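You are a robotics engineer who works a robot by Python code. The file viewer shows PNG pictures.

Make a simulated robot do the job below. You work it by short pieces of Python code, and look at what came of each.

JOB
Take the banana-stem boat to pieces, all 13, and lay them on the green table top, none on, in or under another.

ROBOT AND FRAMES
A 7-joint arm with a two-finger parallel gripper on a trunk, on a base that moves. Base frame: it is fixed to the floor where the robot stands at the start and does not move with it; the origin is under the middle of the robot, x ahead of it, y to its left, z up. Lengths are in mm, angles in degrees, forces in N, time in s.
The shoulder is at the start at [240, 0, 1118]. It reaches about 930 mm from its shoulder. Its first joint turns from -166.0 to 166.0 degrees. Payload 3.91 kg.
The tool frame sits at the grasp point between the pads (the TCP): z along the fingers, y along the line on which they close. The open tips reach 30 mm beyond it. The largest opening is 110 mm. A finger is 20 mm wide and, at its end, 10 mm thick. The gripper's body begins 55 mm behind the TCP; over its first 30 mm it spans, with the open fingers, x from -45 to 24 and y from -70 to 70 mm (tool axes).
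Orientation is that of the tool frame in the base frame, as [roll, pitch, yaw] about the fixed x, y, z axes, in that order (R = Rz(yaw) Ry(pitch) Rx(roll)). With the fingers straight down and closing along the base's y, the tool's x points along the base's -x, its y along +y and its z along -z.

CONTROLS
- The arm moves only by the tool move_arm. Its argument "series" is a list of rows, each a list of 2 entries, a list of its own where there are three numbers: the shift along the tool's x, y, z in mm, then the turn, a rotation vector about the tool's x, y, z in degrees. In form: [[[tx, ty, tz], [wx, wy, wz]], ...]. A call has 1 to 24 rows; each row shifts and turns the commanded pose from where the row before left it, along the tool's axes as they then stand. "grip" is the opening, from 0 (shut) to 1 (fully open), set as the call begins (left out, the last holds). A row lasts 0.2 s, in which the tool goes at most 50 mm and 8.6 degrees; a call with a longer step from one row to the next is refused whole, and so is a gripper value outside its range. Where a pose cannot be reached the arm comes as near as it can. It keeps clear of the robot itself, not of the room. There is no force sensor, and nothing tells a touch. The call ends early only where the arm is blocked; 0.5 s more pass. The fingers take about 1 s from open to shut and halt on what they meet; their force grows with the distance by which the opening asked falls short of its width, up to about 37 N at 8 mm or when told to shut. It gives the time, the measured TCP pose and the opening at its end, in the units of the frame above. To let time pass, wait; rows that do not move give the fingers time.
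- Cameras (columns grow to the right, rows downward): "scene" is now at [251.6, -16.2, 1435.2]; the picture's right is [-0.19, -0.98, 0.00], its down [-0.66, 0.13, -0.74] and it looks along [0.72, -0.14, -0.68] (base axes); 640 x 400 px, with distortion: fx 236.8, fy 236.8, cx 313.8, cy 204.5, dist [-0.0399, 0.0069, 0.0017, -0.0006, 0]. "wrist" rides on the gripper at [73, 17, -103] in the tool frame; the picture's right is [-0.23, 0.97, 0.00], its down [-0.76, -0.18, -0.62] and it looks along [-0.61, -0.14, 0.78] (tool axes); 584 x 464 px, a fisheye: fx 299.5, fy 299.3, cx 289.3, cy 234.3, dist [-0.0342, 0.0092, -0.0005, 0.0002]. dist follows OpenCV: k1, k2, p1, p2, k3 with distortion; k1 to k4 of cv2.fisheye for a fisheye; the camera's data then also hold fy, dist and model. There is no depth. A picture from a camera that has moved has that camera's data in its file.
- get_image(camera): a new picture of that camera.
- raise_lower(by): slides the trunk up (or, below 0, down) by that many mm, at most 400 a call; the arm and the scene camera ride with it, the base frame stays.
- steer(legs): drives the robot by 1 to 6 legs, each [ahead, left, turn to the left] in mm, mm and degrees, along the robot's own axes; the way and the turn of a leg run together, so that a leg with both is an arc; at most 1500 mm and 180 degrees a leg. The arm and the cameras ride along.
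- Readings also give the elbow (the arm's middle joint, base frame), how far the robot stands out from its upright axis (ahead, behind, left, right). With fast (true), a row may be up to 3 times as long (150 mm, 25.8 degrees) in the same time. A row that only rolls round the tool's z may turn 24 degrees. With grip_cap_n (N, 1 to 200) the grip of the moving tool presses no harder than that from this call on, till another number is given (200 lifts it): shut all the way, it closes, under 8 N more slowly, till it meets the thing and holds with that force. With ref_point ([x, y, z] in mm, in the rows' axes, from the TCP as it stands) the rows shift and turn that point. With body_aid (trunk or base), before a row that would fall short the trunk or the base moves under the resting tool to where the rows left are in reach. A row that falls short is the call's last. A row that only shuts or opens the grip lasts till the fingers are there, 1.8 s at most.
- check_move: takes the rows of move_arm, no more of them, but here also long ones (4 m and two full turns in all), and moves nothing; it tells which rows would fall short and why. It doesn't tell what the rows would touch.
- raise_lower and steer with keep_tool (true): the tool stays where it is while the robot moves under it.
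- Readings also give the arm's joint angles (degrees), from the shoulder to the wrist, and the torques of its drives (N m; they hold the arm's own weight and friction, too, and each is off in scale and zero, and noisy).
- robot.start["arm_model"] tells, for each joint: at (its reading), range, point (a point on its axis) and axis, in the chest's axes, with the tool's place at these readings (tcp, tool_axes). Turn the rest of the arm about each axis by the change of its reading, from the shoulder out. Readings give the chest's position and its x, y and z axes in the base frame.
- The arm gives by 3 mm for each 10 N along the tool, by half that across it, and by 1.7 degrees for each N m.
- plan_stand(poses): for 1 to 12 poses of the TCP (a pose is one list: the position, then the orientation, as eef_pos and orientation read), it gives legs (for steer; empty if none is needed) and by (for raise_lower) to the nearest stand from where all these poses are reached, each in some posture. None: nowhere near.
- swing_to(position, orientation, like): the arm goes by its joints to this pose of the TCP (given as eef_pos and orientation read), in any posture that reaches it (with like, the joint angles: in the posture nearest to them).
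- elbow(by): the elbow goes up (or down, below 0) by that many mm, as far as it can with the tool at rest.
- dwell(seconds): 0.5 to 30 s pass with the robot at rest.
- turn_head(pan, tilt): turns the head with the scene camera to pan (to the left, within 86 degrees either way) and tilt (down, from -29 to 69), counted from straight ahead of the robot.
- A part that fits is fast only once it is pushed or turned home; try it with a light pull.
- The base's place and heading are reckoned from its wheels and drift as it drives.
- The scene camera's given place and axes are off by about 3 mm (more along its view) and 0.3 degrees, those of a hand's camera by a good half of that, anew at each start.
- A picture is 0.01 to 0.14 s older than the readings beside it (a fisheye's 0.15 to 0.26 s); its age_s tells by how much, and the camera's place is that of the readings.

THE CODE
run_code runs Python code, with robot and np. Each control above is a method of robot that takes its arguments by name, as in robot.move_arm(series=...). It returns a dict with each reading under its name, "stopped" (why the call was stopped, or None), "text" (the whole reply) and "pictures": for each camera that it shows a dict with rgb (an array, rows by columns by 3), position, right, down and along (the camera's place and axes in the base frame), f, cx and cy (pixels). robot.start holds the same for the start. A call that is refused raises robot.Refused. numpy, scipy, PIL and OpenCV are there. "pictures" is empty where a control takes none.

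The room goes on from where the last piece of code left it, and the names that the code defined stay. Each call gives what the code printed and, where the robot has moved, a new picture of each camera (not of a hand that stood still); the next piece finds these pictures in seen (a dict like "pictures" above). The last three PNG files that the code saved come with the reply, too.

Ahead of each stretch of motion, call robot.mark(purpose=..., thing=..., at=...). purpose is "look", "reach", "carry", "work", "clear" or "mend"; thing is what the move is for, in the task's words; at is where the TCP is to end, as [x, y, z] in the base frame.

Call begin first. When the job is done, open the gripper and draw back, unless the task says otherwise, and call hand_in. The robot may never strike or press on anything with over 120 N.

Request:
begin()

```text
The code runs in /workdir/runs/start0.
time_s: 0.0
eef_pos: [556.6, 271.8, 1117.6]
orientation: [-179.9, -0.1, -179.9]
grip_width: 110.0
joint angles: [-94.1, 94.2, 60.9, 111.3, -105.7, -115.1, -22.0]
joint torques: [0.07, 14.74, -7.08, -1.93, 0.07, -0.1, -0.07]
elbow: [246.7, 359.0, 1160.4]
trunk travel left (down, up): [-633.0, 50.0]
robot x, y, heading: [4.2, 2.7, -0.2]
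stands out: [605.0, 340.0, 423.0, 340.0]
chest position: [139.3, -1.1, 1118.1]
chest axes: [[1.0, 0.0, 0.0], [0.0, 1.0, 0.0], [0.0, 0.0, 1.0]]
head pan, tilt: [-11.2, 42.5]
at 0 s; pictures: scene, wrist
```

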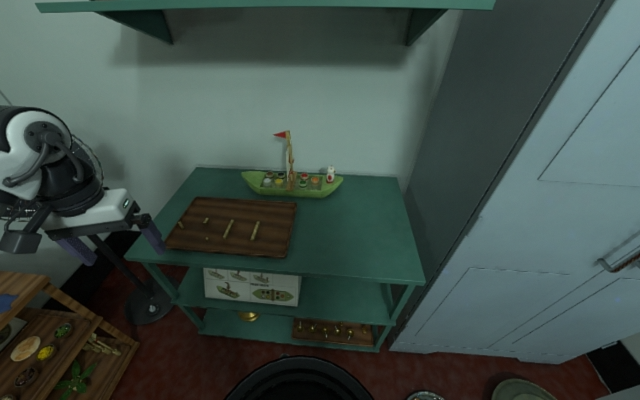

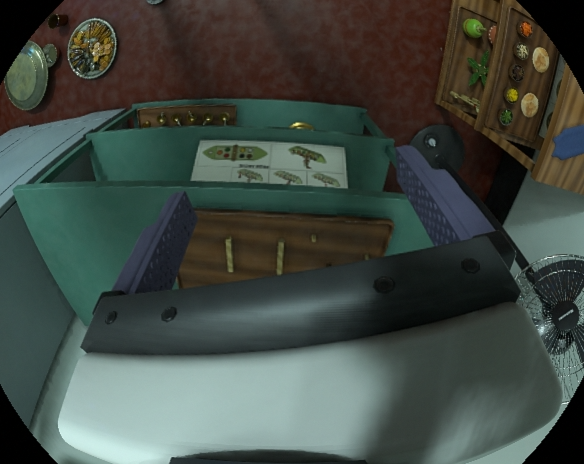

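```python
import numpy as np, cv2, json
from PIL import Image
print(robot.start.keys())
for k,v in robot.start.items():
    if k not in('pictures',): print(k, v)
for c,p in robot.start['pictures'].items():
    print(c,{k:v for k,v in p.items() if k!='rgb'})
s=robot.start['pictures']['scene']['rgb']
Image.fromarray(s[115:215,225:360]).resize((135*8,100*8),Image.LANCZOS).save('a.png')
Image.fromarray(s[180:320,140:330]).resize((190*6,140*6),Image.LANCZOS).save('b.png')
w=robot.start['pictures']['wrist']['rgb']
Image.fromarray(w[125:200,180:360][::-1,::-1]).resize((180*7,75*7),Image.LANCZOS).save('c.png')
```

```text
dict_keys(['stopped', 'text', 'time_s', 'eef_pos', 'orientation', 'grip_width', 'joint angles', 'joint torques', 'elbow', 'trunk travel left (down, up)', 'robot x, y, heading', 'stands out', 'chest position', 'chest axes', 'head pan, tilt', 'pictures', 'arm_model'])
stopped None
text time_s: 0.0
eef_pos: [556.6, 271.8, 1117.6]
orientation: [-179.9, -0.1, -179.9]
grip_width: 110.0
joint angles: [-94.1, 94.2, 60.9, 111.3, -105.7, -115.1, -22.0]
joint torques: [0.07, 14.74, -7.08, -1.93, 0.07, -0.1, -0.07]
elbow: [246.7, 359.0, 1160.4]
trunk travel left (down, up): [-633.0, 50.0]
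robot x, y, heading: [4.2, 2.7, -0.2]
stands out: [605.0, 340.0, 423.0, 340.0]
chest position: [139.3, -1.1, 1118.1]
chest axes: [[1.0, 0.0, 0.0], [0.0, 1.0, 0.0], [0.0, 0.0, 1.0]]
head pan, tilt: [-11.2, 42.5]
time_s 0.0
eef_pos [556.6, 271.8, 1117.6]
orientation [-179.9, -0.1, -179.9]
grip_width 110.0
joint angles [-94.1, 94.2, 60.9, 111.3, -105.7, -115.1, -22.0]
joint torques [0.07, 14.74, -7.08, -1.93, 0.07, -0.1, -0.07]
elbow [246.7, 359.0, 1160.4]
trunk travel left (down, up) [-633.0, 50.0]
robot x, y, heading [4.2, 2.7, -0.2]
stands out [605.0, 340.0, 423.0, 340.0]
chest position [139.3, -1.1, 1118.1]
chest axes [[1.0, 0.0, 0.0], [0.0, 1.0, 0.0], [0.0, 0.0, 1.0]]
head pan, tilt [-11.2, 42.5]
arm_model {'at': [-94.08, 94.17, 60.89, 111.33, -105.65, -115.14, -21.96], 'range': [[-164.0, 164.0], [-66.0, 124.0], [-147.0, 147.0], [2.0, 147.0], [-164.0, 164.0], [-115.0, 115.0], [-172.0, 172.0]], 'point': [[100.0, 0.0, 100.0], [100.0, 0.0, 0.0], [92.3, 107.4, 7.8], [105.3, 359.1, 43.3], [210.9, 353.3, 100.9], [416.5, 270.9, 205.1], [416.6, 270.9, 135.1]], 'axis': [[0.0, 0.0, -1.0], [0.9975, 0.0712, 0.0], [-0.071, 0.9948, 0.0726], [0.4807, 0.098, -0.8714], [0.84, -0.3367, 0.4255], [-0.3721, -0.9282, 0.0], [0.0007, -0.0003, -1.0]], 'slides': [False, False, False, False, False, False, False], 'tcp': [416.7, 270.9, 0.1], 'tool_axes': [[-1.0, -0.002, -0.0007], [-0.002, 1.0, -0.0003], [0.0007, -0.0003, -1.0]]}
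scene {'position': array([ 251.6,  -16.2, 1435.2]), 'right': array([-0.1947, -0.9809,  0.    ]), 'down': array([-0.6627,  0.1315, -0.7373]), 'along': array([ 0.7232, -0.1435, -0.6756]), 'f': 236.8, 'cx': 313.8, 'cy': 204.5, 'fy': 236.8, 'dist': array([-0.0399,  0.0069,  0.0017, -0.0006,  0.    ]), 'model': 'radial', 'age_s': 0.053}
wrist {'position': array([ 482.8,  287. , 1220.7]), 'right': array([2.248e-01, 9.744e-01, 7.000e-04]), 'down': array([ 0.7606, -0.1758,  0.625 ]), 'along': array([ 0.6091, -0.14  , -0.7806]), 'f': 299.5, 'cx': 289.3, 'cy': 234.3, 'fy': 299.3, 'dist': array([-0.0342,  0.0092, -0.0005,  0.0002]), 'model': 'fisheye', 'age_s': 0.231}
at 0 s; pictures: a.png, b.png, c.png
```

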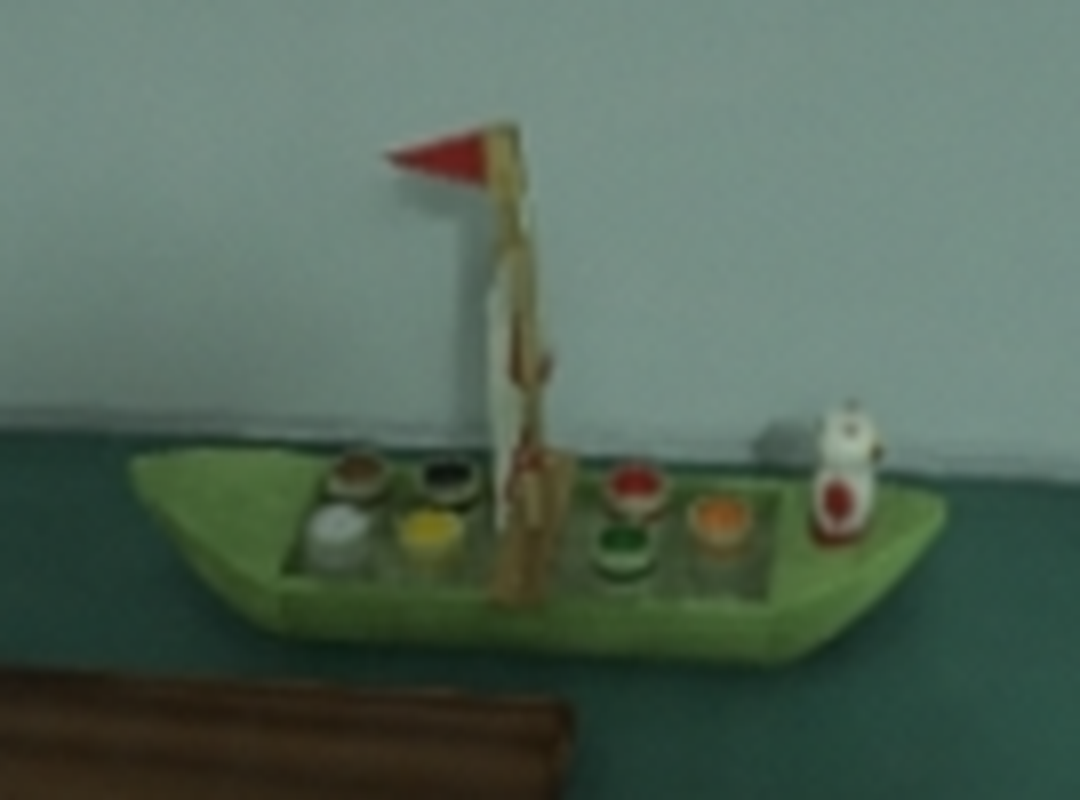

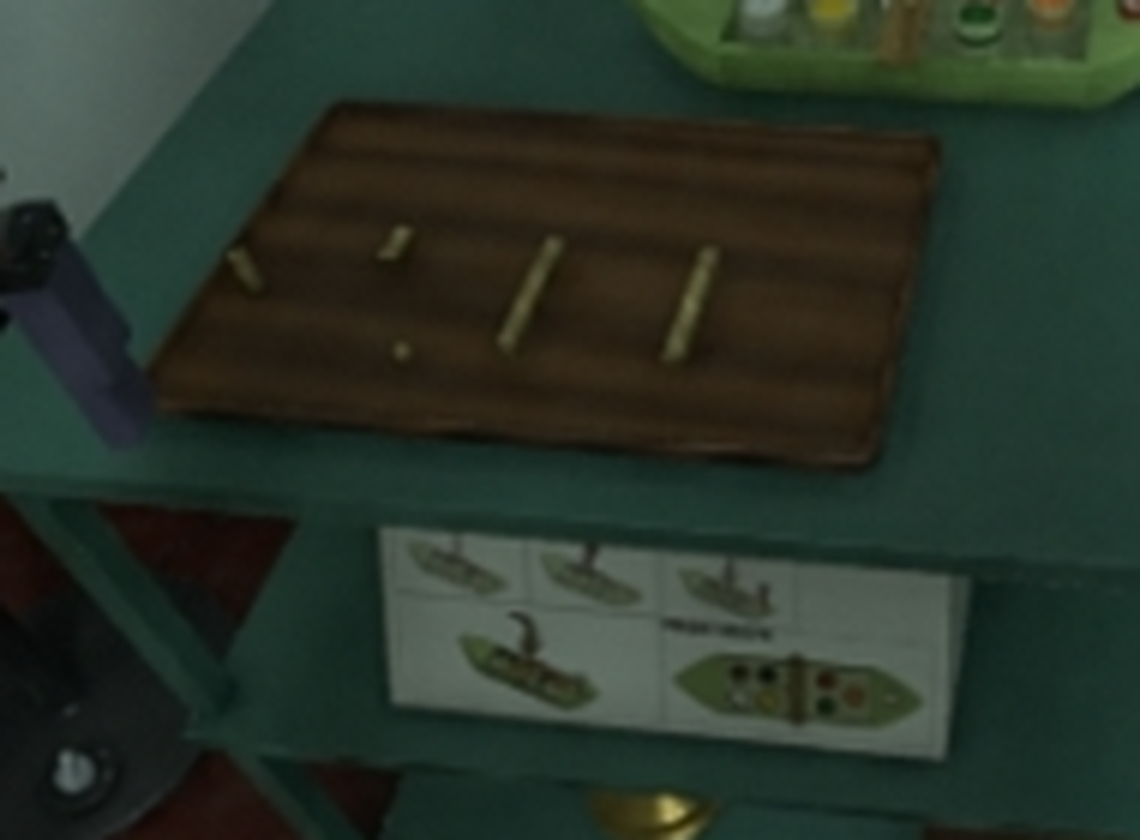

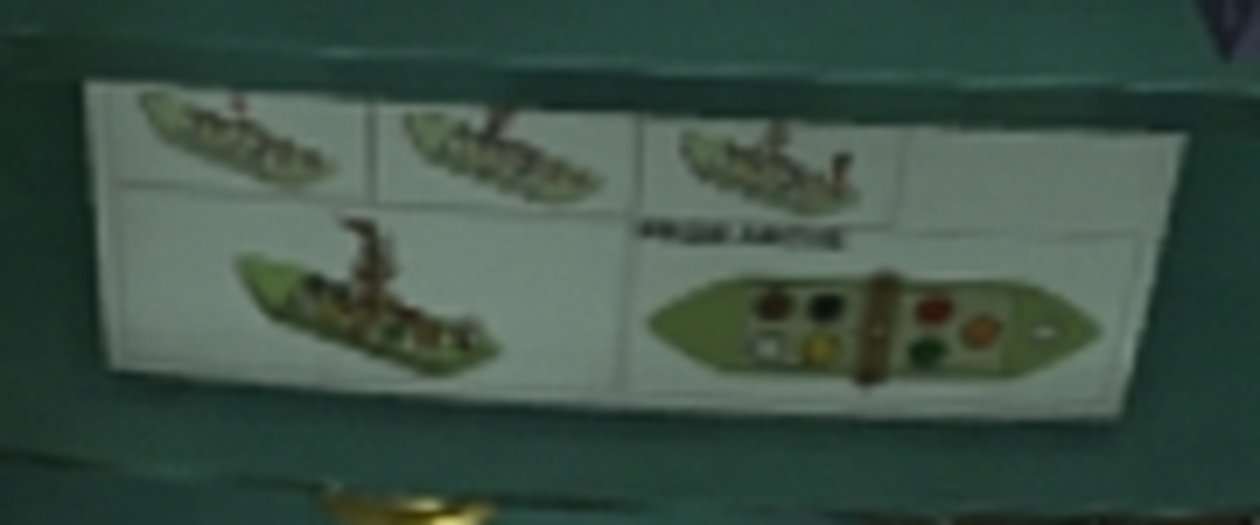

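```python
from scipy.spatial.transform import Rotation as Rot
def Kmat(p): return np.array([[p['f'],0,p['cx']],[0,p.get('fy',p['f']),p['cy']],[0,0,1.]])
def Rc(p):
    R=np.stack([p['right'],p['down'],p['along']],1).astype(float)
    u,_,vt=np.linalg.svd(R); return u@vt
def ray(p,uv):
    uv=np.array(uv,float).reshape(-1,1,2)
    if p['model']=='fisheye': n=cv2.fisheye.undistortPoints(uv,Kmat(p),np.array(p['dist'],float))
    else: n=cv2.undistortPointsIter(uv,Kmat(p),np.array(p['dist'],float),None,None,(3,100,1e-9))
    n=n.reshape(-1,2); d=np.c_[n,np.ones(len(n))]@Rc(p).T
    d/=np.linalg.norm(d,axis=1)[:,None]
    return d if len(d)>1 else d[0]
def proj(p,X):
    X=np.array(X,float).reshape(-1,3); c=(X-p['position'])@Rc(p)
    if p['model']=='fisheye':
        r=np.hypot(c[:,0],c[:,1]); th=np.arctan2(r,c[:,2]); k=p['dist']
        td=th*(1+k[0]*th**2+k[1]*th**4+k[2]*th**6+k[3]*th**8); r=np.maximum(r,1e-9)
        uv=np.c_[p['f']*td*c[:,0]/r+p['cx'],p['fy']*td*c[:,1]/r+p['cy']]
    else:
        x=c[:,0]/c[:,2];y=c[:,1]/c[:,2];k1,k2,p1,p2,k3=p['dist'];r2=x*x+y*y
        s=1+k1*r2+k2*r2**2+k3*r2**3
        uv=np.c_[p['f']*(x*s+2*p1*x*y+p2*(r2+2*x*x))+p['cx'],p['fy']*(y*s+p1*(r2+2*y*y)+2*p2*x*y)+p['cy']]
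    return uv if len(uv)>1 else uv[0]
def onz(p,uv,z):
    d=ray(p,uv); o=np.array(p['position'],float)
    if d.ndim==1: return o+d*(z-o[2])/d[2]
    return o+d*((z-o[2])/d[:,2])[:,None]
def onplane(p,uv,P,n):
    d=ray(p,uv); o=np.array(p['position'],float); n=np.array(n,float)
    return o+d*((np.array(P)-o)@n)/(d@n)
def tri(*obs):
    A=np.zeros((3,3));b=np.zeros(3)
    for p,uv in obs:
        d=ray(p,uv);M=np.eye(3)-np.outer(d,d);A+=M;b+=M@p['position']
    X=np.linalg.solve(A,b)
    return X,[np.round(proj(p,X)-uv,1) for p,uv in obs]
def avg(cam,n=8):
    ps=[robot.get_image(camera=cam)['pictures'][cam] for i in range(n)]
    p=dict(ps[-1]); p['rgb']=np.mean([q['rgb'].astype(float) for q in ps],0); return p
from PIL import ImageDraw
def crop(p,x0,y0,x1,y1,s,name,gain=1.0,grid=10,pts=None,gamma=1.0):
    im=p['rgb'][y0:y1,x0:x1].astype(np.float32)
    im=cv2.resize(im,None,fx=s,fy=s,interpolation=cv2.INTER_CUBIC)
    im=255*np.clip(im*gain/255,0,1)**gamma
    I=Image.fromarray(im.astype(np.uint8)); D=ImageDraw.Draw(I)
    if grid:
        for x in range((x0+grid-1)//grid*grid,x1,grid):
            X=(x-x0+.5)*s; D.line([X,0,X,6],fill='yellow'); D.text((X-8,8),str(x),fill='yellow')
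            for y in range((y0+grid-1)//grid*grid,y1,grid):
                Y=(y-y0+.5)*s; D.rectangle([X-.5,Y-.5,X+.5,Y+.5],fill='cyan')
        for y in range((y0+grid-1)//grid*grid,y1,grid):
            Y=(y-y0+.5)*s; D.line([0,Y,6,Y],fill='yellow'); D.text((8,Y-5),str(y),fill='yellow')
    if pts is not None:
        for u,v in np.array(pts).reshape(-1,2):
            X=(u-x0+.5)*s;Y=(v-y0+.5)*s;D.ellipse([X-2,Y-2,X+2,Y+2],fill='magenta')
    I.save(name)
np.set_printoptions(precision=1,suppress=True,linewidth=150)
S0=avg('scene',12);W0=avg('wrist',8)
crop(S0,110,150,440,330,4,'a.png',1.5,20)
crop(W0,0,90,440,300,3,'b.png',1.5,20)
crop(S0,235,120,350,205,11,'c.png',1.5,10)
```

```text
at 0 s; pictures: a.png, b.png, c.png
```

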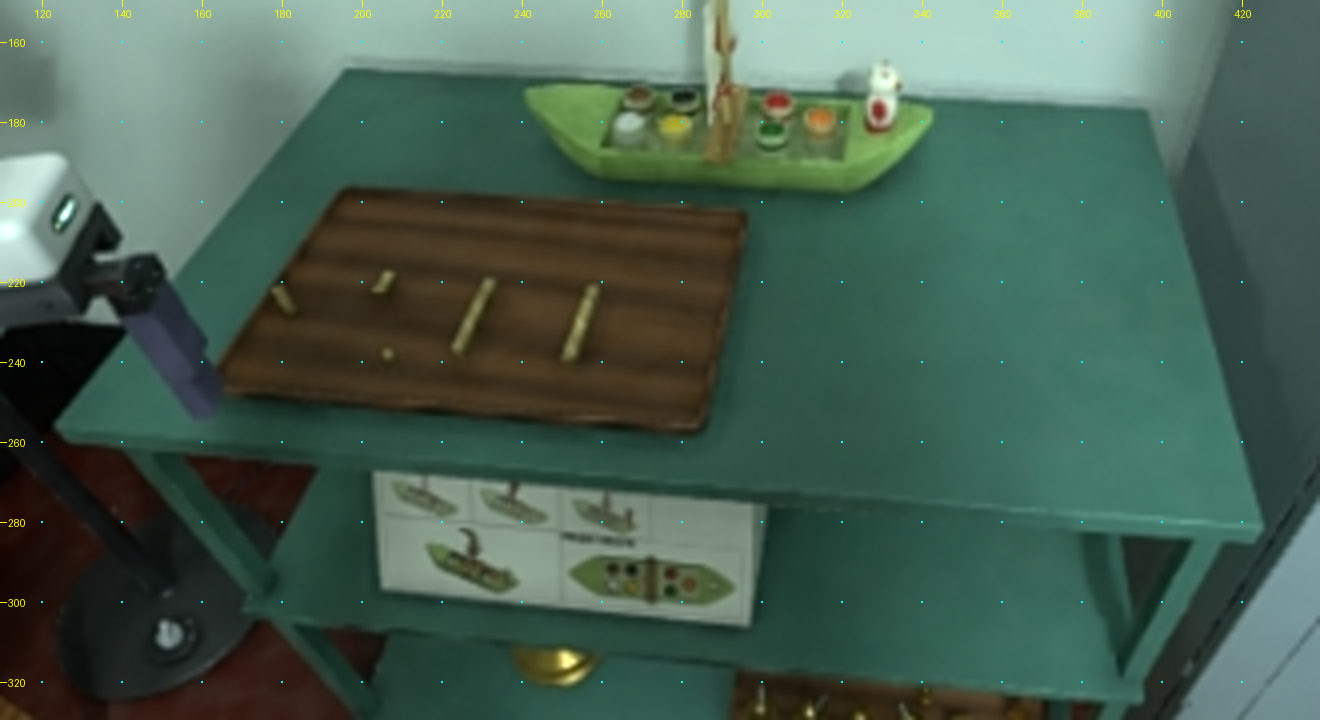

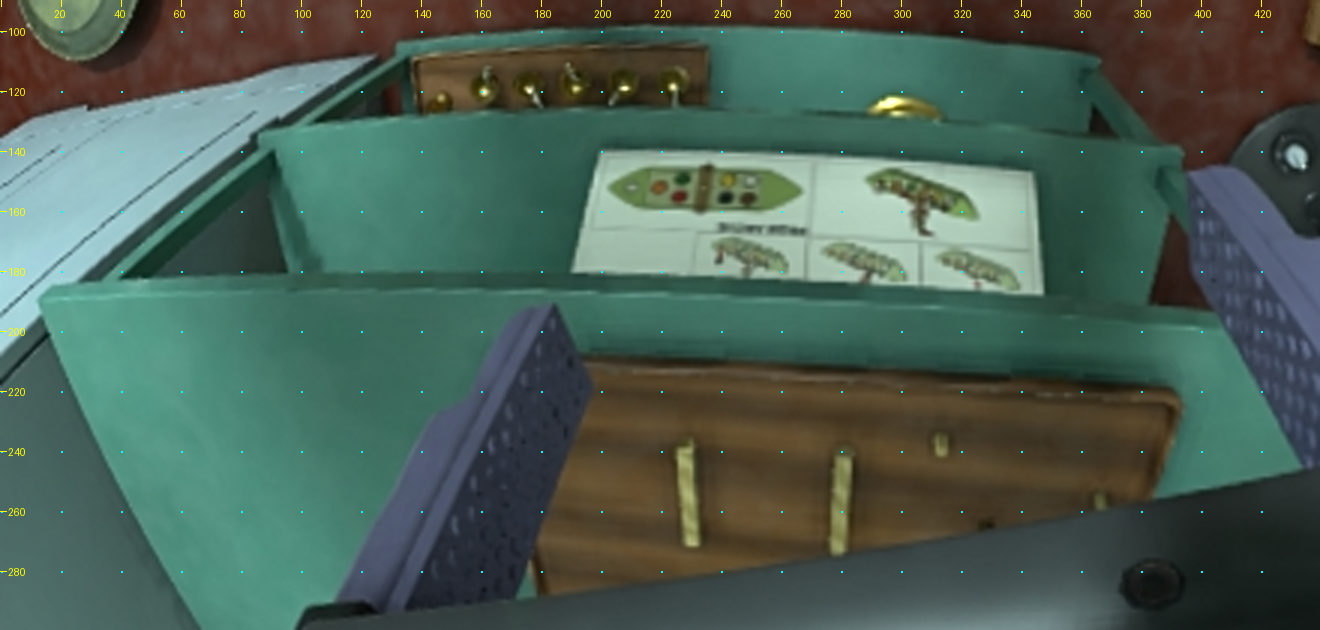

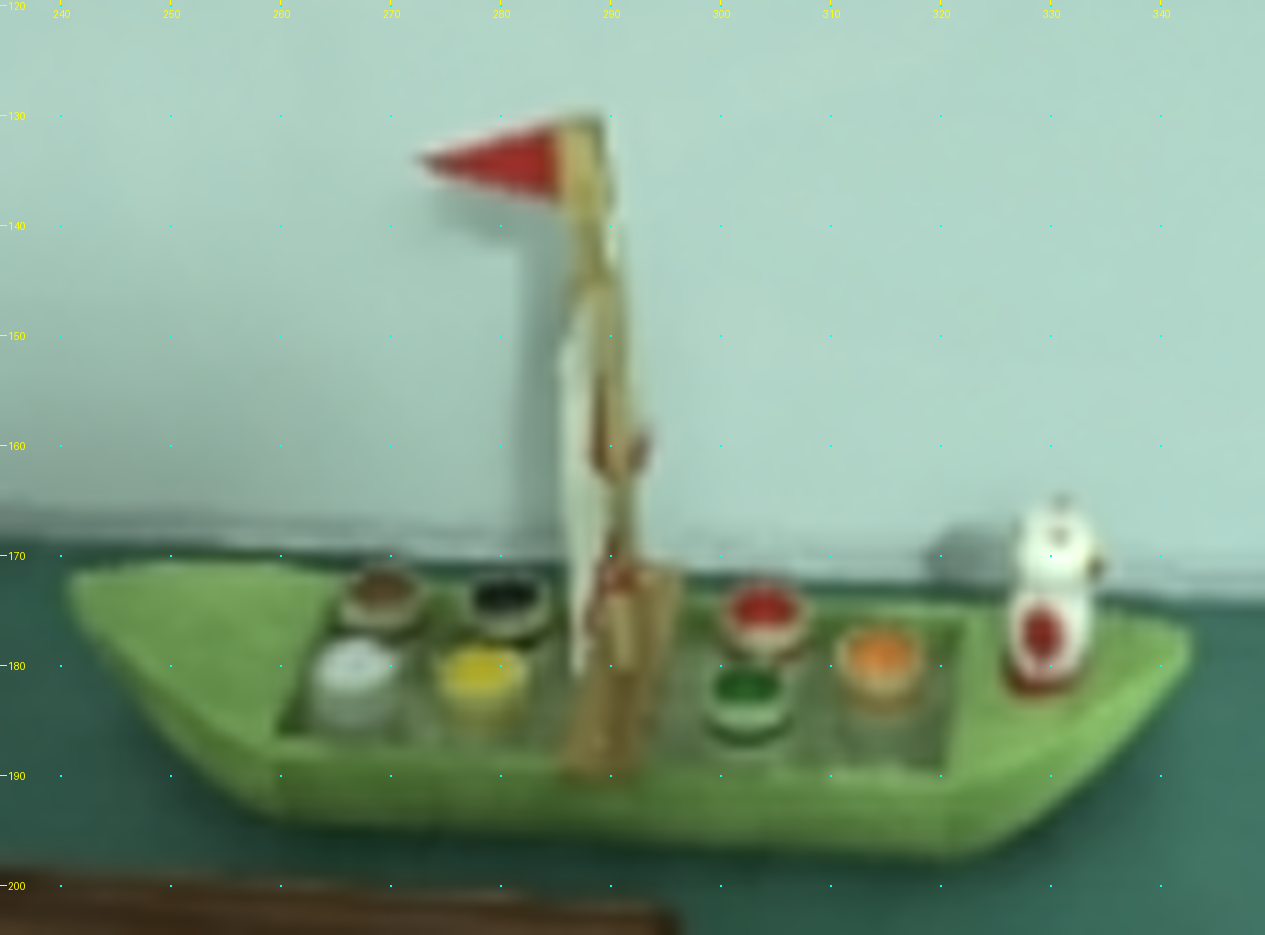

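```python
for n,a,b in [('FR',(425.3,280.7),(13,189)),('rest1 near',(252,238.5),(227.7,237.5)),('rest1 far',(257.5,221.5),(230,270)),('rest2 near',(224,237),(280.3,241)),('rest2 far',(231.7,220),(278.7,273)),('tray FL',(163,246),(392,222)),('peg',(206.3,238),(313,237)),('sheet',(297,305.5),(199.5,139.5)),('sheet2',(204.5,296.5),(344,147))]:
    print(n,*tri((S0,a),(W0,b)))
crop(S0,0,0,640,400,2,'a.png',1.4,40)
```

```text
FR [ 544.3 -421.6  777.2] [array([0. , 1.8]), array([-0.1,  2.2])]
rest1 near [805.4  92.9 790.5] [array([-0.1,  1.3]), array([0. , 2.4])]
rest1 far [880.2  70.9 797.5] [array([0. , 0.6]), array([0.1, 1.2])]
rest2 near [832.6 189.4 791.8] [array([-0. ,  0.8]), array([0. , 1.4])]
rest2 far [911.1 166.3 794.7] [array([0. , 0.3]), array([0.1, 0.6])]
tray FL [854.3 408.8 767.7] [array([-0.1,  0.6]), array([-0. ,  1.1])]
peg [838.9 250.6 791.2] [array([-0.1,  1.1]), array([0., 2.])]
sheet [709.6 -32.1 422.9] [array([-0.3,  1.1]), array([-0.3,  1.5])]
sheet2 [829.3 367.9 424.6] [array([-0.2,  0.5]), array([-0.2,  0.7])]
at 0 s; pictures: a.png
```

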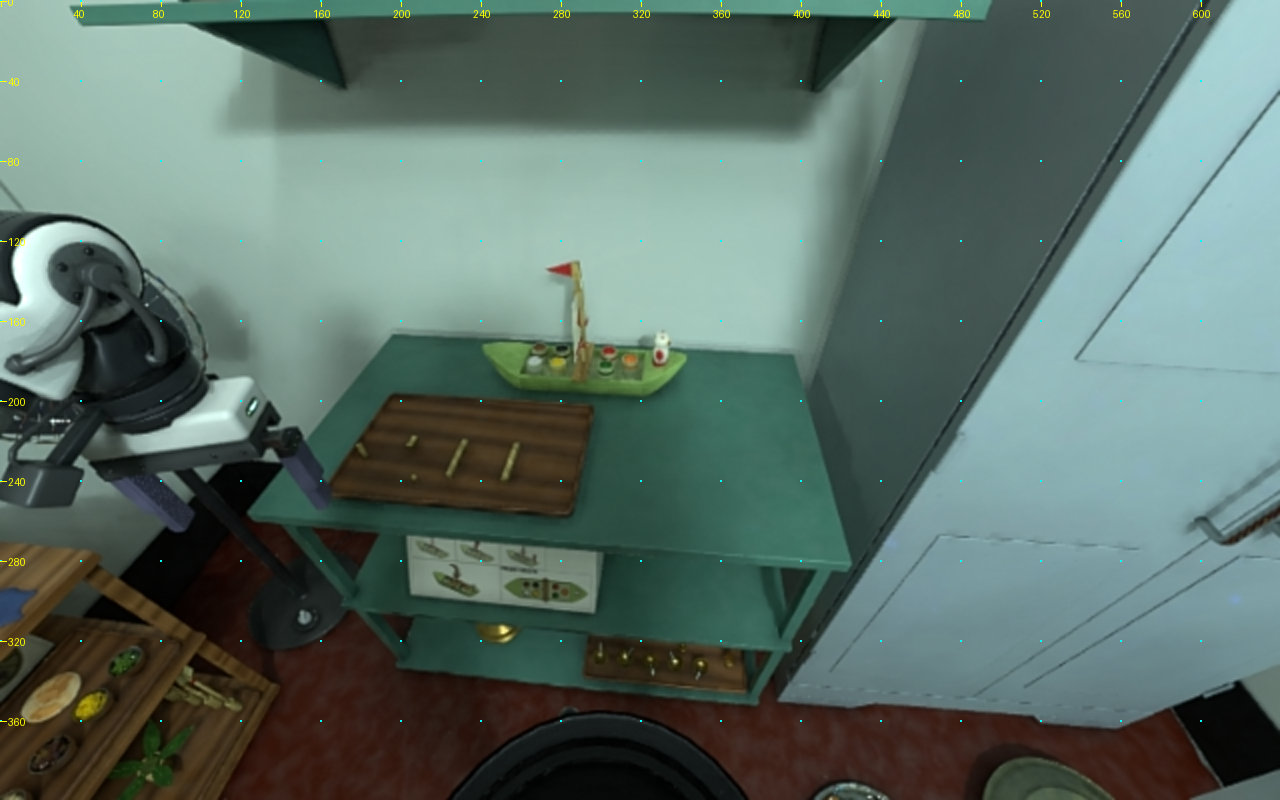

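```python
zt=775
for n,a in [('FR',(425.3,280.7)),('FL',(124,256)),('BL',(196,166.7)),('BR',(396,177)),('trayFL',(163,246)),('trayFR',(286,257)),('trayBR',(296.5,202.5)),('trayBL',(195,196)),('hull nearL',(259,194)),('hull nearR',(322,197.5))]:
    print(n,onz(S0,a,zt))
for n,a in [('stern',(241,172)),('bow',(343,177.5)),('gun nearL',(259,188.5)),('gun nearR',(321,191.5)),('gun farR',(322,174.5)),('mastfoot',(291,180)),('bird',(329,180.5))]:
    print(n,onz(S0,a,zt+40),onz(S0,a,zt+50))
BL=onz(S0,(196,166.7),zt);BR=onz(S0,(396,177),zt)
u=(BL-BR)/np.linalg.norm(BL-BR); nw=np.array([u[1],-u[0],0]);print(u*100,np.degrees(np.arctan2(nw[1],nw[0])))
for n,a in [('bracketL',(172,44)),('bracketR',(408,45))]:
    print(n,onplane(S0,a,BL+nw*15,nw))
for d in (150,200,250,300):
    print(d,[onplane(S0,a,BL-nw*d,nw) for a in [(40,12),(492,9),(94,10),(447,9)]])
m=onz(S0,(291,180),zt+45)
for n,a in [('top',(287,130.5)),('flagtip',(272.5,134)),('flagbot',(287.5,138.5))]:
    print(n,onplane(S0,a,m,nw))
```

```text
FR [ 550.9 -426.2  775. ]
FL [830.9 527.  775. ]
BL [1353.2  373.3  775. ]
BR [1072.6 -578.1  775. ]
trayFL [850.7 404.5 775. ]
trayFR [722.8 -15.4 775. ]
trayBR [984.4 -88.2 775. ]
trayBL [1112.8  338.3  775. ]
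hull nearL [1071.1   64.   775. ]
hull nearR [ 994.8 -199.4  775. ]
stern [1197.1  136.4  815. ] [1181.9  134.   825. ]
bow [1064.2 -309.6  815. ] [1051.1 -304.8  825. ]
gun nearL [1057.9   58.2  815. ] [1044.9   57.   825. ]
gun nearR [ 987.6 -192.5  815. ] [ 975.7 -189.7  825. ]
gun farR [1104.6 -223.1  815. ] [1090.8 -219.8  825. ]
mastfoot [1090.6  -81.   815. ] [1077.1  -80.   825. ]
bird [1054.7 -243.2  815. ] [1041.7 -239.5  825. ]
[28.3 95.9  0. ] -16.435602939314215
bracketL [1345.2  293.2 1302.6]
bracketR [1108.3 -510.  1307. ]
150 [array([1265.7,  606.9, 1410.4]), array([ 907.5, -607.6, 1414.6]), array([1215.6,  437. , 1411.8]), array([ 939. , -500.7, 1411.3])]
200 [array([1202.1,  567.8, 1412. ]), array([ 866.3, -570.5, 1415.9]), array([1155.1,  408.5, 1413.3]), array([ 895.8, -470.3, 1412.8])]
250 [array([1138.4,  528.6, 1413.5]), array([ 825.1, -533.4, 1417.2]), array([1094.6,  380.1, 1414.8]), array([ 852.7, -439.9, 1414.3])]
300 [array([1074.7,  489.5, 1415.1]), array([ 783.9, -496.2, 1418.5]), array([1034. ,  351.6, 1416.2]), array([ 809.5, -409.5, 1415.8])]
top [1083.9  -80.2 1047.8]
flagtip [1099.9  -25.9 1031.6]
flagbot [1084.1  -79.7 1015.5]
at 0 s; pictures: none, as the robot has not moved
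```

```python
FR=np.array([551,-426,0.]);th=np.radians(-16.4)
A=np.array([np.cos(th),np.sin(th),0]);B=np.array([-np.sin(th),np.cos(th),0]);Z=np.array([0,0,1.])
def T(a,b,z): return FR+a*A+b*B+z*Z
def toT(X):
    X=np.array(X,float)-FR; return np.stack([X@A,X@B,X@Z],-1)
for n,a,z in [('cab',(389,350),0),('cab2',(560,362),0),('woodshelf',(139,342),0),('woodshelf',(139,342),150),('woodtop',(49,277),600),('woodtop',(49,277),800),('fanbase',(165,315),0),('plate',(425,390),0),('plate2',(510,380),0),('leg',(378,351),100),('legL',(199,333),100)]:
    print(n,toT(onz(S0,a,z)))
print('robot',toT([4,3,0]))
def Rtool(zdir,xdir):
    z=np.array(zdir,float);z/=np.linalg.norm(z);x=np.array(xdir,float);x-=z*(x@z);x/=np.linalg.norm(x)
    return np.stack([x,np.cross(z,x),z],1)
def rpy(R): return Rot.from_matrix(R).as_euler('xyz',degrees=True)
def Rof(o): return Rot.from_euler('xyz',o,degrees=True).as_matrix()
Rd=Rtool(-Z,-A)
Rh=Rtool(A*np.cos(.3)-Z*np.sin(.3),-Z)
poses=[list(T(*p))+list(rpy(R)) for p,R in [((440,590,830),Rd),((414,320,850),Rd),((60,100,800),Rd),((60,380,800),Rd),((414,483,1100),Rh),((414,483,830),Rd)]]
print(robot.plan_stand(poses=[[float(x) for x in p] for p in poses])['text'])
```

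```text
cab [ 31.5 -62.1   0. ]
cab2 [  38.7 -975.6    0. ]
woodshelf [ -62.  1320.6    0. ]
woodshelf [ -97.6 1214.8  150. ]
woodtop [ -20.6 1418.1  600. ]
woodtop [-112.2 1152.4  800. ]
fanbase [  96.2 1254.1    0. ]
plate [-134.9 -216.4   -0. ]
plate2 [ -62.7 -661.8    0. ]
leg [ -7.7  19.7 100. ]
legL [ -9.4 955.1 100. ]
robot [-645.9  257.1    0. ]
legs: [[300.0, 150.0, 0.0], [0.0, 0.0, -15.0]]
by: 0.0
at 0 s; pictures: scene, wrist
```

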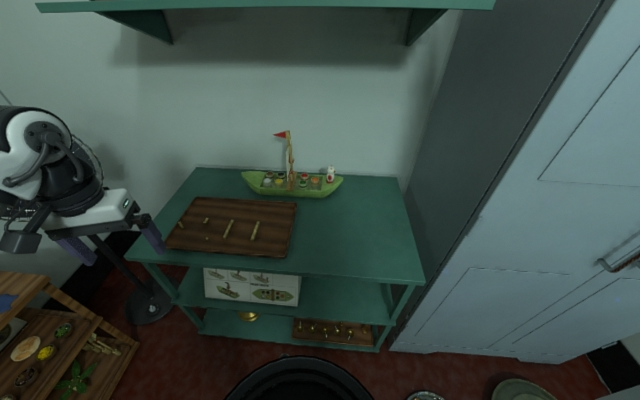

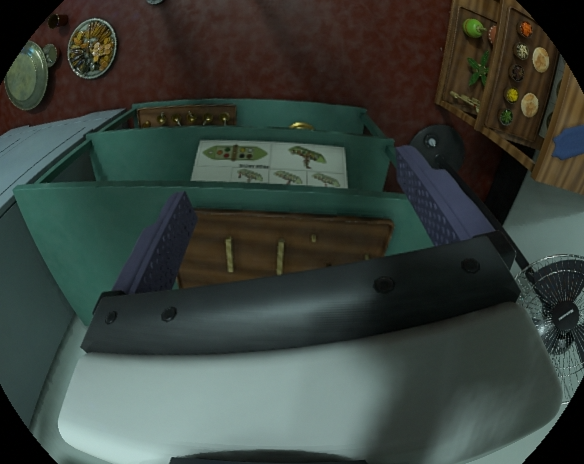

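```python
robot.mark(purpose="reach",thing="banana-stem boat",at=[float(x) for x in T(140,668,1118)])
r=robot.steer(legs=[[254,107,-16.2]])
print(r['text'])
print(toT(r['robot x, y, heading'][:2]+[0]),toT(r['eef_pos']))
S1=avg('scene',12);W1=avg('wrist',6)
print(S1['position'])
```

```text
time_s: 2.2
eef_pos: [874.7, 176.9, 1117.5]
orientation: [179.9, 0.0, 164.1]
grip_width: 110.0
joint angles: [-94.1, 94.2, 60.9, 111.3, -105.6, -115.1, -22.0]
joint torques: [0.0, 14.19, -7.39, -0.82, -0.03, -0.01, -0.14]
elbow: [599.4, 351.3, 1158.1]
trunk travel left (down, up): [-633.0, 50.0]
robot x, y, heading: [262.8, 71.5, -16.0]
stands out: [605.0, 340.0, 423.0, 340.0]
chest position: [398.8, 31.5, 1117.9]
chest axes: [[0.961, -0.2766, -0.0005], [0.2766, 0.961, -0.0002], [0.0005, 0.0, 1.0]]
head pan, tilt: [-11.2, 42.5]
[-416.9  395.9    0. ] [ 140.3  669.8 1117.5]
[ 501.4  -14.7 1435.1]
at 2 s; pictures: scene, wrist
```

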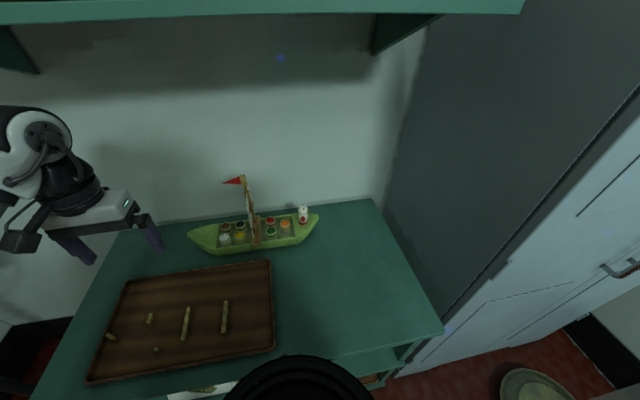

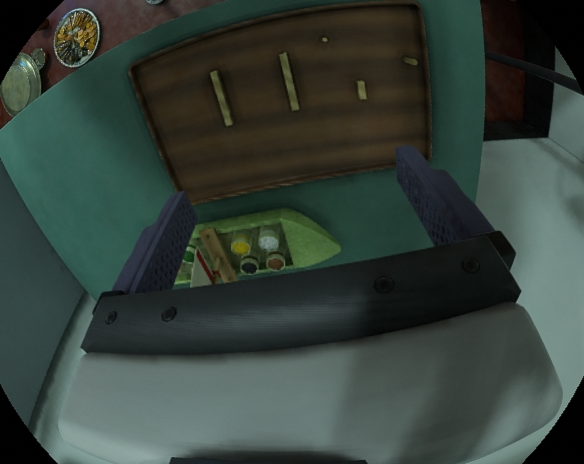

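```python
crop(S1,180,165,325,262,9,'a.png',1.6,10)
crop(W1,170,200,350,295,7,'b.png',1.6,10)
crop(W1,110,0,500,220,3,'c.png',1.6,20)
```

```text
at 2 s; pictures: a.png, b.png, c.png
```

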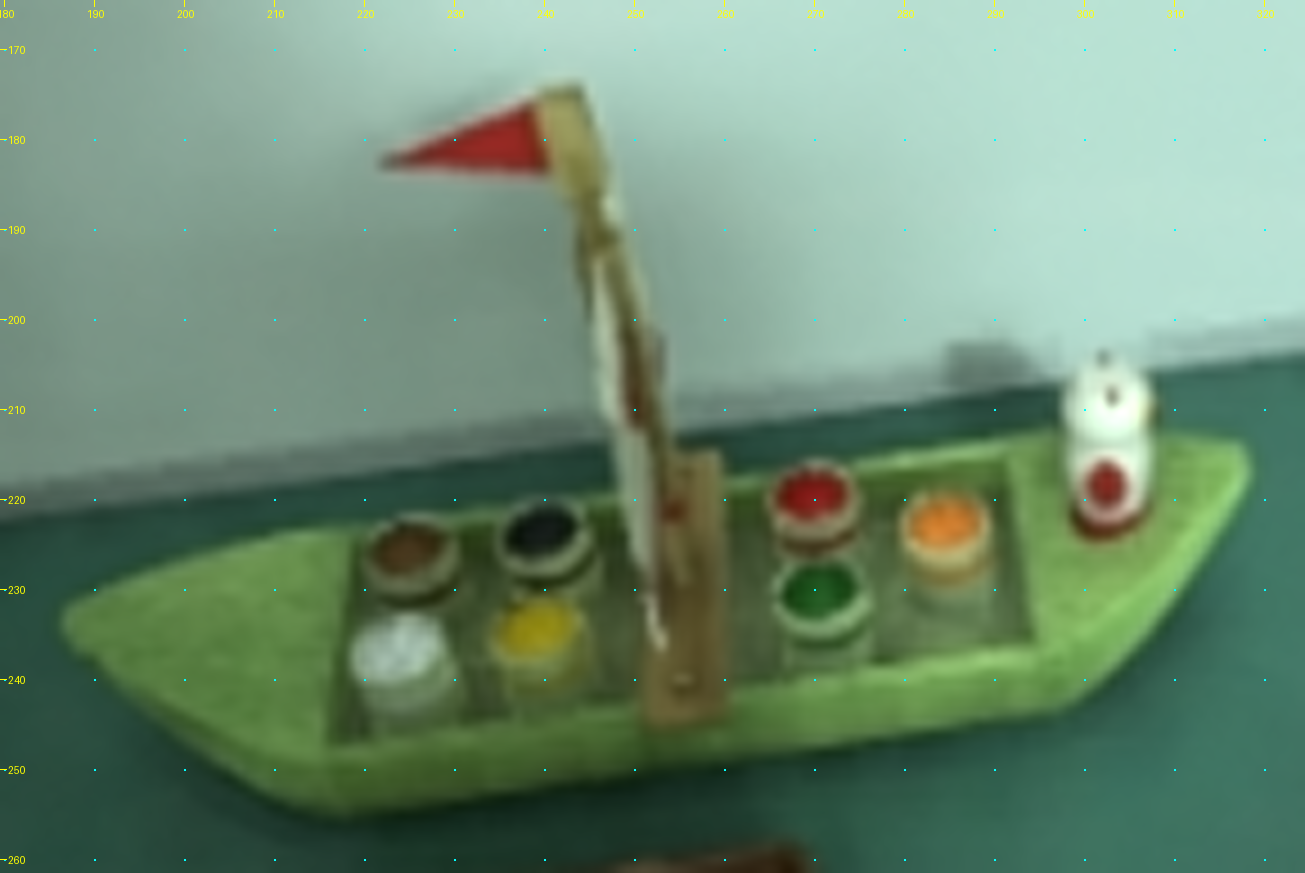

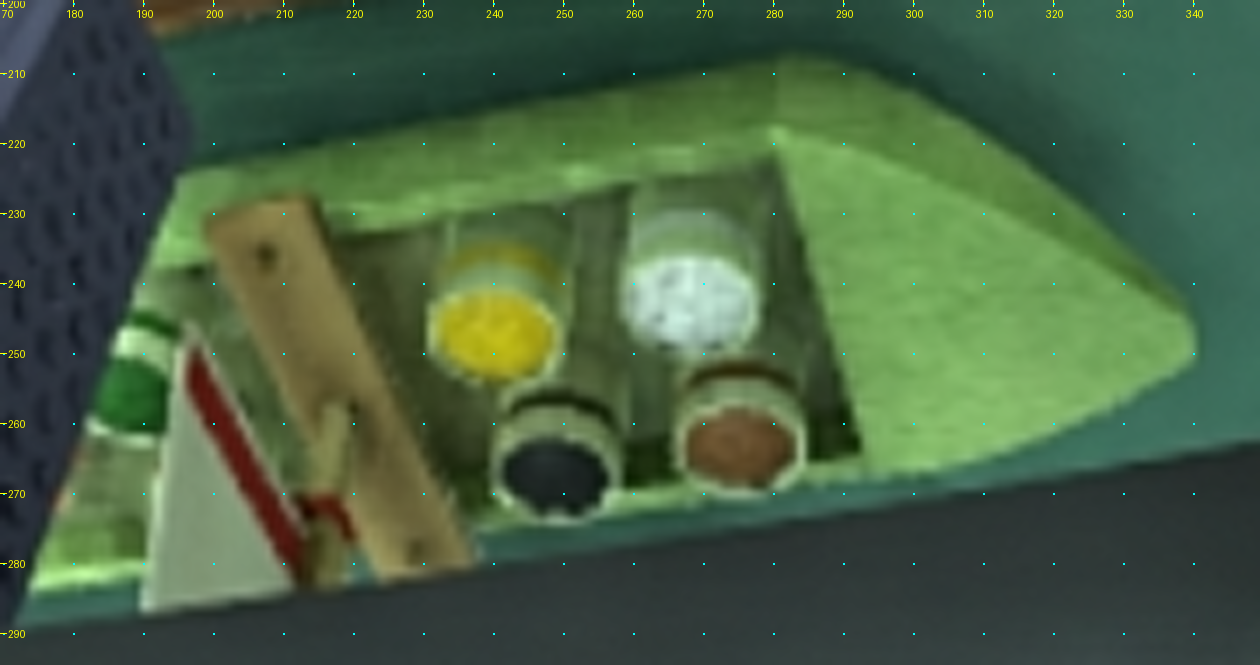

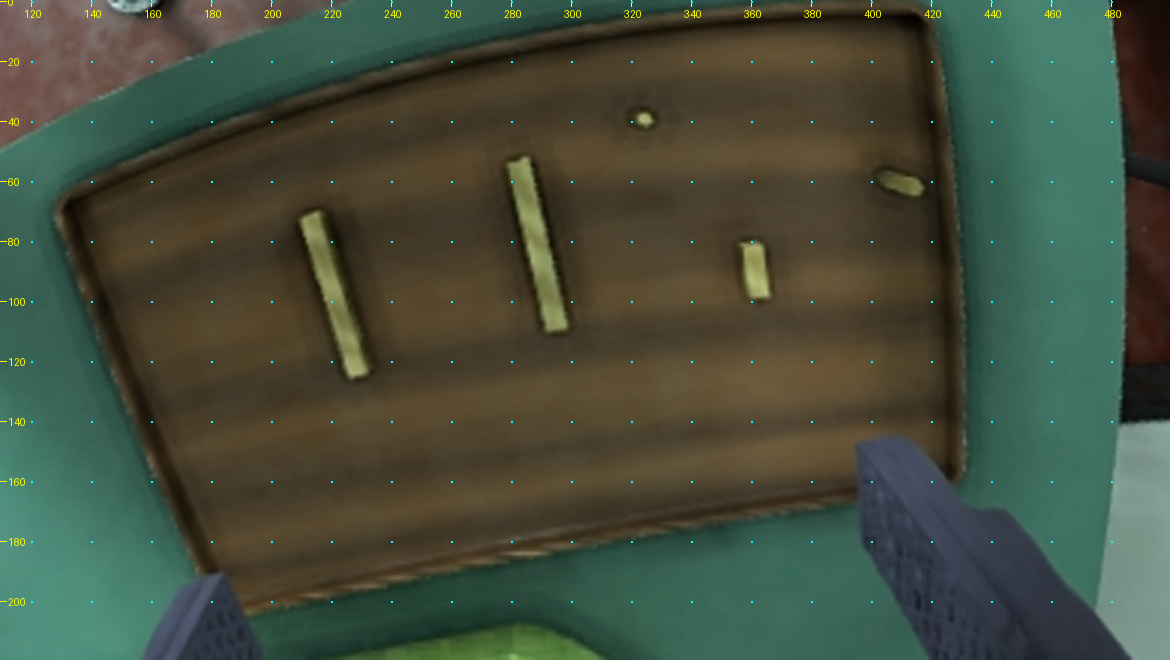

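```python
def tt(n,*obs):
    X,e=tri(*obs); print(n,toT(X),e); return toT(X)
tt('white',(S1,(224,237.3)),(W1,(268,242.7)),(S0,(266.7,180)))
tt('yellow',(S1,(239.3,234.7)),(W1,(240,247.5)),(S0,(278.3,180.5)))
tt('black',(S1,(239.8,223.7)),(W1,(248.7,267.7)),(S0,(280.5,173.7)))
tt('brown',(S1,(224.8,225.7)),(W1,(275,263.5)),(S0,(269.3,173)))
tt('white',(S1,(224,237.3)),(W1,(268,242.7)))
tt('yellow',(S1,(239.3,234.7)),(W1,(240,247.5)))
tt('black',(S1,(239.8,223.7)),(W1,(248.7,267.7)))
tt('brown',(S1,(224.8,225.7)),(W1,(275,263.5)))
tt('green',(S1,(270.5,230.3)),(S0,(302.3,182)),(W1,(188.5,256)))
tt('red',(S1,(269.7,219.6)),(S0,(303.8,175)))
tt('orange',(S1,(284.3,223)),(S0,(314.5,179)))
tt('pin',(S1,(255.3,240.3)),(W1,(207.5,236)))
tt('stern',(S1,(186.3,233.5)),(W1,(340,249)))
tt('hollow nearL',(S1,(215.8,247.3)),(W1,(280.5,221.5)))
tt('hollow farL',(S1,(218.7,224.3)),(W1,(293,265)))
tt('flagtip',(S1,(221.5,182.6)),(S0,(272,134)))
tt('flagtop',(S1,(241.7,175)),(S0,(287,130.7)))
tt('birdtop',(S1,(302.2,204.2)),(S0,(331,165)))
tt('birdwing',(S1,(302.5,218.5)),(S0,(329.2,177.3)))
tt('sail near low',(S1,(253,236.5)),(W1,(196.5,246)))
tt('rest1 near',(S1,(224,333)),(W1,(213,71)))
tt('rest2 near',(S1,(183.5,340)),(W1,(282,52)))
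tt('peg',(S1,(156,349.5)),(W1,(324.3,39)))
tt('trayBL',(S1,(126.5,280.5)),(W1,(430.5,158)))
tt('trayFR',(S1,(275.5,349)),(W1,(128,68)))
for n,a in [('FR',(444,330.5)),('BR',(371,198.5)),('BL',(119,231)),('F',(330,358))]: print(n,toT(onz(S1,a,775)))
```

```text
white [378.3 577.8 836. ] [array([-0.9, -0. ]), array([-0.7,  1.6]), array([0.2, 0.7])]
yellow [377.8 528.  837.4] [array([-0.7,  0.2]), array([-0.6,  1.9]), array([0.2, 0.7])]
black [427.6 528.1 837.6] [array([-0.7,  0.2]), array([-0.4,  1.6]), array([0.3, 0.6])]
brown [427.  578.  838.3] [array([-0.6,  0.2]), array([-0.5,  1.8]), array([0.2, 0.6])]
white [382.9 577.4 828.3] [array([-0. ,  0.4]), array([0. , 0.7])]
yellow [381.3 527.1 831.2] [array([-0. ,  0.6]), array([0.1, 1.1])]
black [431.7 527.1 831.6] [array([0. , 0.5]), array([0.1, 1. ])]
brown [431.2 577.7 832.1] [array([0. , 0.6]), array([0.1, 1. ])]
green [377.3 426.  837.2] [array([-0.7,  0.4]), array([0.3, 0.6]), array([-0.4,  1.8])]
red [417.3 424.1 848.1] [array([-0.4,  0.2]), array([ 0.4, -0.1])]
orange [390.  376.2 850.2] [array([-0.3,  0.2]), array([ 0.3, -0.1])]
pin [349.5 475.9 826.3] [array([-0.1,  1.1]), array([0., 2.])]
stern [409.9 697.1 843.8] [array([0. , 0.1]), array([0. , 0.2])]
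hollow nearL [356.7 605.6 812.7] [array([-0.1,  0.9]), array([-0. ,  1.7])]
hollow farL [458.9 605.3 815. ] [array([0. , 0.6]), array([0.1, 1.1])]
flagtip [ 390.6  532.7 1043.2] [array([-0.5,  0.2]), array([ 0.4, -0.1])]
flagtop [ 397.2  476.7 1055.6] [array([-0.7,  0.3]), array([ 0.6, -0.2])]
birdtop [398.5 311.5 917.2] [array([-0.3,  0.2]), array([ 0.3, -0.1])]
birdwing [378.7 315.5 871.3] [array([-0.4,  0.3]), array([ 0.4, -0.2])]
sail near low [329.1 475.3 872.8] [array([-0. ,  0.5]), array([0. , 0.9])]
rest1 near [ 91.9 567.3 786. ] [array([-0.8,  1.5]), array([-0.8,  2.3])]
rest2 near [ 91.8 668.3 786.9] [array([-1.4,  1.9]), array([-1.4,  2.9])]
peg [ 82.4 730.4 787.6] [array([-1.,  1.]), array([-0.9,  1.5])]
trayBL [303.9 881.8 778.2] [array([-1. ,  1.3]), array([-0.9,  2.3])]
trayFR [ 33.5 438.9 783.6] [array([-0.2,  0.7]), array([-0.2,  0.9])]
FR [ -5.5  -1.2 775. ]
BR [534.4  -1.7 775. ]
BL [537.9 990.7 775. ]
F [ -7.4 310.  775. ]
at 2 s; pictures: none, as the robot has not moved
```

```python
AM=robot.start['arm_model']
state={'r':r}
def cur():
    r=state['r']; return np.array(r['eef_pos'],float),Rof(r['orientation'])
def fk(q,r=None):
    r=r or state['r']
    C=np.array(r['chest axes']).T; c0=np.array(r['chest position'])
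    R=np.eye(3);t=np.zeros(3);pts=[]
    for i in range(7):
        p=np.array(AM['point'][i]);ax=np.array(AM['axis'][i]);ax=ax/np.linalg.norm(ax)
        pts.append(c0+C@(R@p+t))
        Ri=Rot.from_rotvec(ax*np.radians(q[i]-AM['at'][i])).as_matrix()
        t=t+R@(p-Ri@p);R=R@Ri
    return c0+C@(R@np.array(AM['tcp'])+t),C@R@np.array(AM['tool_axes']).T,np.array(pts)
from scipy.optimize import least_squares
LIM=np.array(AM['range'])
def ik(P,R,q0,w=0.02):
    q0=np.clip(np.array(q0,float),LIM[:,0]+.01,LIM[:,1]-.01)
    def f(q):
        p,Rr,_=fk(q); return np.r_[p-P,300*Rot.from_matrix(Rr.T@R).as_rotvec(),w*(q-q0)]
    s=least_squares(f,q0,bounds=(LIM[:,0],LIM[:,1])); return s.x,np.linalg.norm(s.fun[:6])
from scipy.interpolate import CubicSpline
from scipy.spatial.transform import Slerp
def path(wps,start=None,v=42,w=7.6,blend=30,vend=None):
    """wps: list of (P,R[,v]); returns poses sampled per row, corners rounded, eased ends"""
    P0,R0=start or cur()
    Ps=[P0]+[np.array(x[0],float) for x in wps];Rs=[R0]+[x[1] for x in wps]
    vs=[(x[2] if len(x)>2 else v) for x in wps]
    cost=[max(np.linalg.norm(Ps[i+1]-Ps[i])/vs[i],np.degrees(Rot.from_matrix(Rs[i].T@Rs[i+1]).magnitude())/w,1e-3) for i in range(len(wps))]
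    tk=np.r_[0,np.cumsum(cost)];sl=Slerp(tk,Rot.from_matrix(Rs));Ps=np.array(Ps)
    h=0.7 # smoothing half window in rows
    n=int(np.ceil(tk[-1]+2*h));out=[]
    for k in range(1,n+1):
        tc=-h+(tk[-1]+2*h)*k/n
        ts=np.clip(tc+np.linspace(-h,h,15),0,tk[-1])
        P=np.stack([np.interp(ts,tk,Ps[:,j]) for j in range(3)],1).mean(0)
        out.append((P,sl(ts).mean().as_matrix()))
    return out
def rows_of(poses,start=None):
    P,R=start or cur();rows=[]
    for Q,S in poses:
        rows.append([[float(x) for x in R.T@(Q-P)],[float(x) for x in np.degrees(Rot.from_matrix(R.T@S).as_rotvec())]]);P,R=Q,S
    return rows
def show(r):
    print('t',r['time_s'],'tcpT',toT(r['eef_pos']),'grip',r['grip_width'],'q',r['joint angles'],'elbowT',toT(r['elbow']),'stopped',r['stopped'],'\n tau',r['joint torques'],'trunk',r['trunk travel left (down, up)'])
def go(wps,grip=None,cap=None,**k):
    poses=path(wps,**k);rows=rows_of(poses)
    nc=int(np.ceil(len(rows)/24));sz=int(np.ceil(len(rows)/nc))
    for i in range(0,len(rows),sz):
        kw={}
        if grip is not None and i==0: kw['grip']=float(grip)
        if cap is not None and i==0: kw['grip_cap_n']=float(cap)
        r=robot.move_arm(series=rows[i:i+sz],**kw);state['r']=r
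        if r['stopped']: print(r['text']);break
    show(r);return r
def chk(wps,**k):
    poses=path(wps,**k);rows=rows_of(poses);print(len(rows),'rows')
    if len(rows)>24:
        idx=np.unique(np.round(np.linspace(0,len(poses)-1,24)).astype(int));rows=rows_of([poses[i] for i in idx])
    print(robot.check_move(series=rows)['text'])
    q=state['r']['joint angles']
    for i,(P,R) in enumerate(poses):
        q,e=ik(P,R,q)
        if i%4==3 or i==len(poses)-1 or e>1: pts=fk(q)[2];print(i,toT(P),q.round(),round(e,1),'elb',toT(pts[3]).round(),'wr',toT(pts[5]).round())
def mark(p,t,P): robot.mark(purpose=p,thing=t,at=[round(float(x),1) for x in P])
print(fk(r['joint angles'])[0],r['eef_pos'])
# shelf
for d in (200,250): print(toT(onplane(S1,(520,13),T(550-d,0,0),A)),toT(onplane(S1,(440,15),T(550-d,0,0),A)))
tt('shelf corner',(S1,(519,14)),(S0,(492,9.5)))
tt('bracket',(S1,(374,55)),(S0,(408,45)))
def Rstern(el,az=0):
    # fingers toward the bow (-b), pitched down by el, camera on top; az turns the fingers toward +a
    h=-B*np.cos(np.radians(az))+A*np.sin(np.radians(az))
    return Rtool(h*np.cos(np.radians(el))-Z*np.sin(np.radians(el)),Z*np.cos(np.radians(el))+h*np.sin(np.radians(el)))
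chk([(T(385,680,1060),Rstern(15,10))])
```

```text
[ 874.4  176.9 1117.8] [874.7, 176.9, 1117.5]
[ 350.  -147.7 1413.7] [ 350.    34.5 1407.8]
[ 300.   -96.3 1415.8] [ 300.    68.2 1410.4]
shelf corner [ 179.2   28.8 1419.6] [array([-0.1,  0.1]), array([ 0. , -0.1])]
bracket [ 514.    87.6 1312.4] [array([ 0.1, -0.2]), array([-0.1,  0.2])]
17 rows
every row is in reach
3 [ 192.1  671.9 1105.3] [ -85.   97.   70.   93. -117. -115.  -35.] 0.0 elb [-114.  748. 1175.] wr [ 224.  725. 1301.]
7 [ 254.8  674.6 1090.6] [ -75.   97.   79.   69. -132. -115.  -50.] 0.0 elb [ -49.  732. 1169.] wr [ 297.  795. 1251.]
11 [ 317.6  677.2 1075.8] [ -65.   93.   82.   48. -144. -114.  -67.] 0.0 elb [   8.  708. 1139.] wr [ 337.  849. 1186.]
15 [ 379.3  679.8 1061.4] [ -58.   87.   80.   33. -154. -108.  -86.] 0.0 elb [  42.  685. 1106.] wr [ 350.  874. 1119.]
16 [ 385.  680. 1060.] [ -58.   87.   80.   33. -155. -106.  -88.] 0.0 elb [  43.  684. 1103.] wr [ 351.  875. 1113.]
at 2 s; pictures: scene, wrist
```

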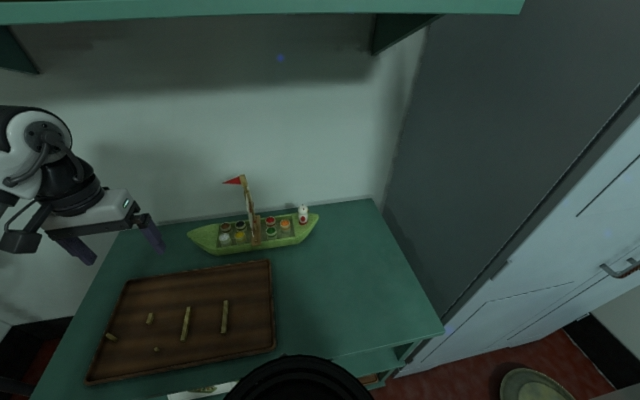

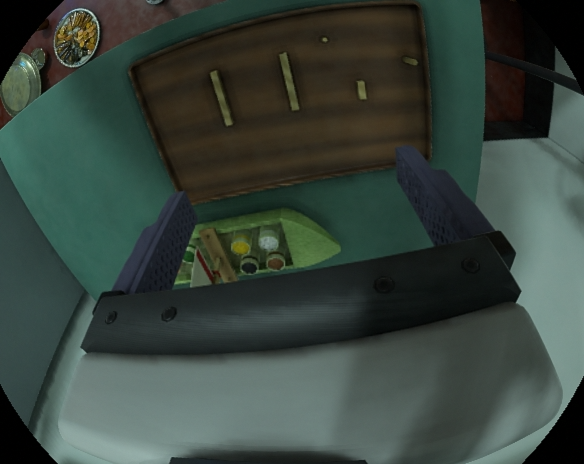

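```python
print('wrist top',toT(onplane(S1,(30,106),T(0,670,0),B)))
def mix(R0,R1,t): return Slerp([0,1],Rot.from_matrix([R0,R1]))(t).as_matrix()
Rg=Rstern(12,5)
wps=[(T(190,675,1030),mix(cur()[1],Rg,.3)),(T(388,670,1060),Rg)]
chk(wps)
mark('reach','pennant',wps[-1][0])
r=go(wps,grip=0.6)
S2=avg('scene',6);W2=avg('wrist',8)
crop(W2,120,0,480,300,3,'a.png',1.5,20)
```

```text
wrist top [ 184.9  670.  1337.4]
17 rows
every row is in reach
3 [ 175.3  673.4 1055.9] [ -88.   91.   71.   98. -112. -115.  -35.] 0.0 elb [-130.  755. 1133.] wr [ 211.  726. 1251.]
7 [ 237.5  673.8 1037.2] [ -77.   91.   79.   74. -127. -115.  -48.] 0.0 elb [ -62.  740. 1129.] wr [ 289.  794. 1195.]
11 [ 310.1  672.  1048.2] [ -64.   93.   90.   48. -150. -115.  -61.] 0.0 elb [  10.  707. 1138.] wr [ 344.  846. 1152.]
14 [ 364.6  670.6 1056.5] [ -55.   91.   93.   29. -164. -115.  -75.] 1.3 elb [  58.  673. 1121.] wr [ 364.  866. 1117.]
15 [ 381.4  670.2 1059. ] [ -52.   89.   90.   23. -164. -115.  -81.] 1.2 elb [  73.  660. 1112.] wr [ 368.  868. 1107.]
16 [ 388.  670. 1060.] [ -51.   88.   88.   20. -164. -115.  -83.] 1.1 elb [  79.  654. 1109.] wr [ 369.  869. 1103.]
t 6.2 tcpT [ 386.2  669.  1060.2] grip 66.5 q [-51.4, 88.5, 89.0, 21.5, -165.0, -114.2, -83.4] elbowT [  74.3  657.4 1114.4] stopped None 
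 tau [-0.09, 23.04, -3.84, 0.33, -0.96, -0.12, -0.04] trunk [-633.0, 50.0]
at 6 s; pictures: scene, wrist, a.png
```

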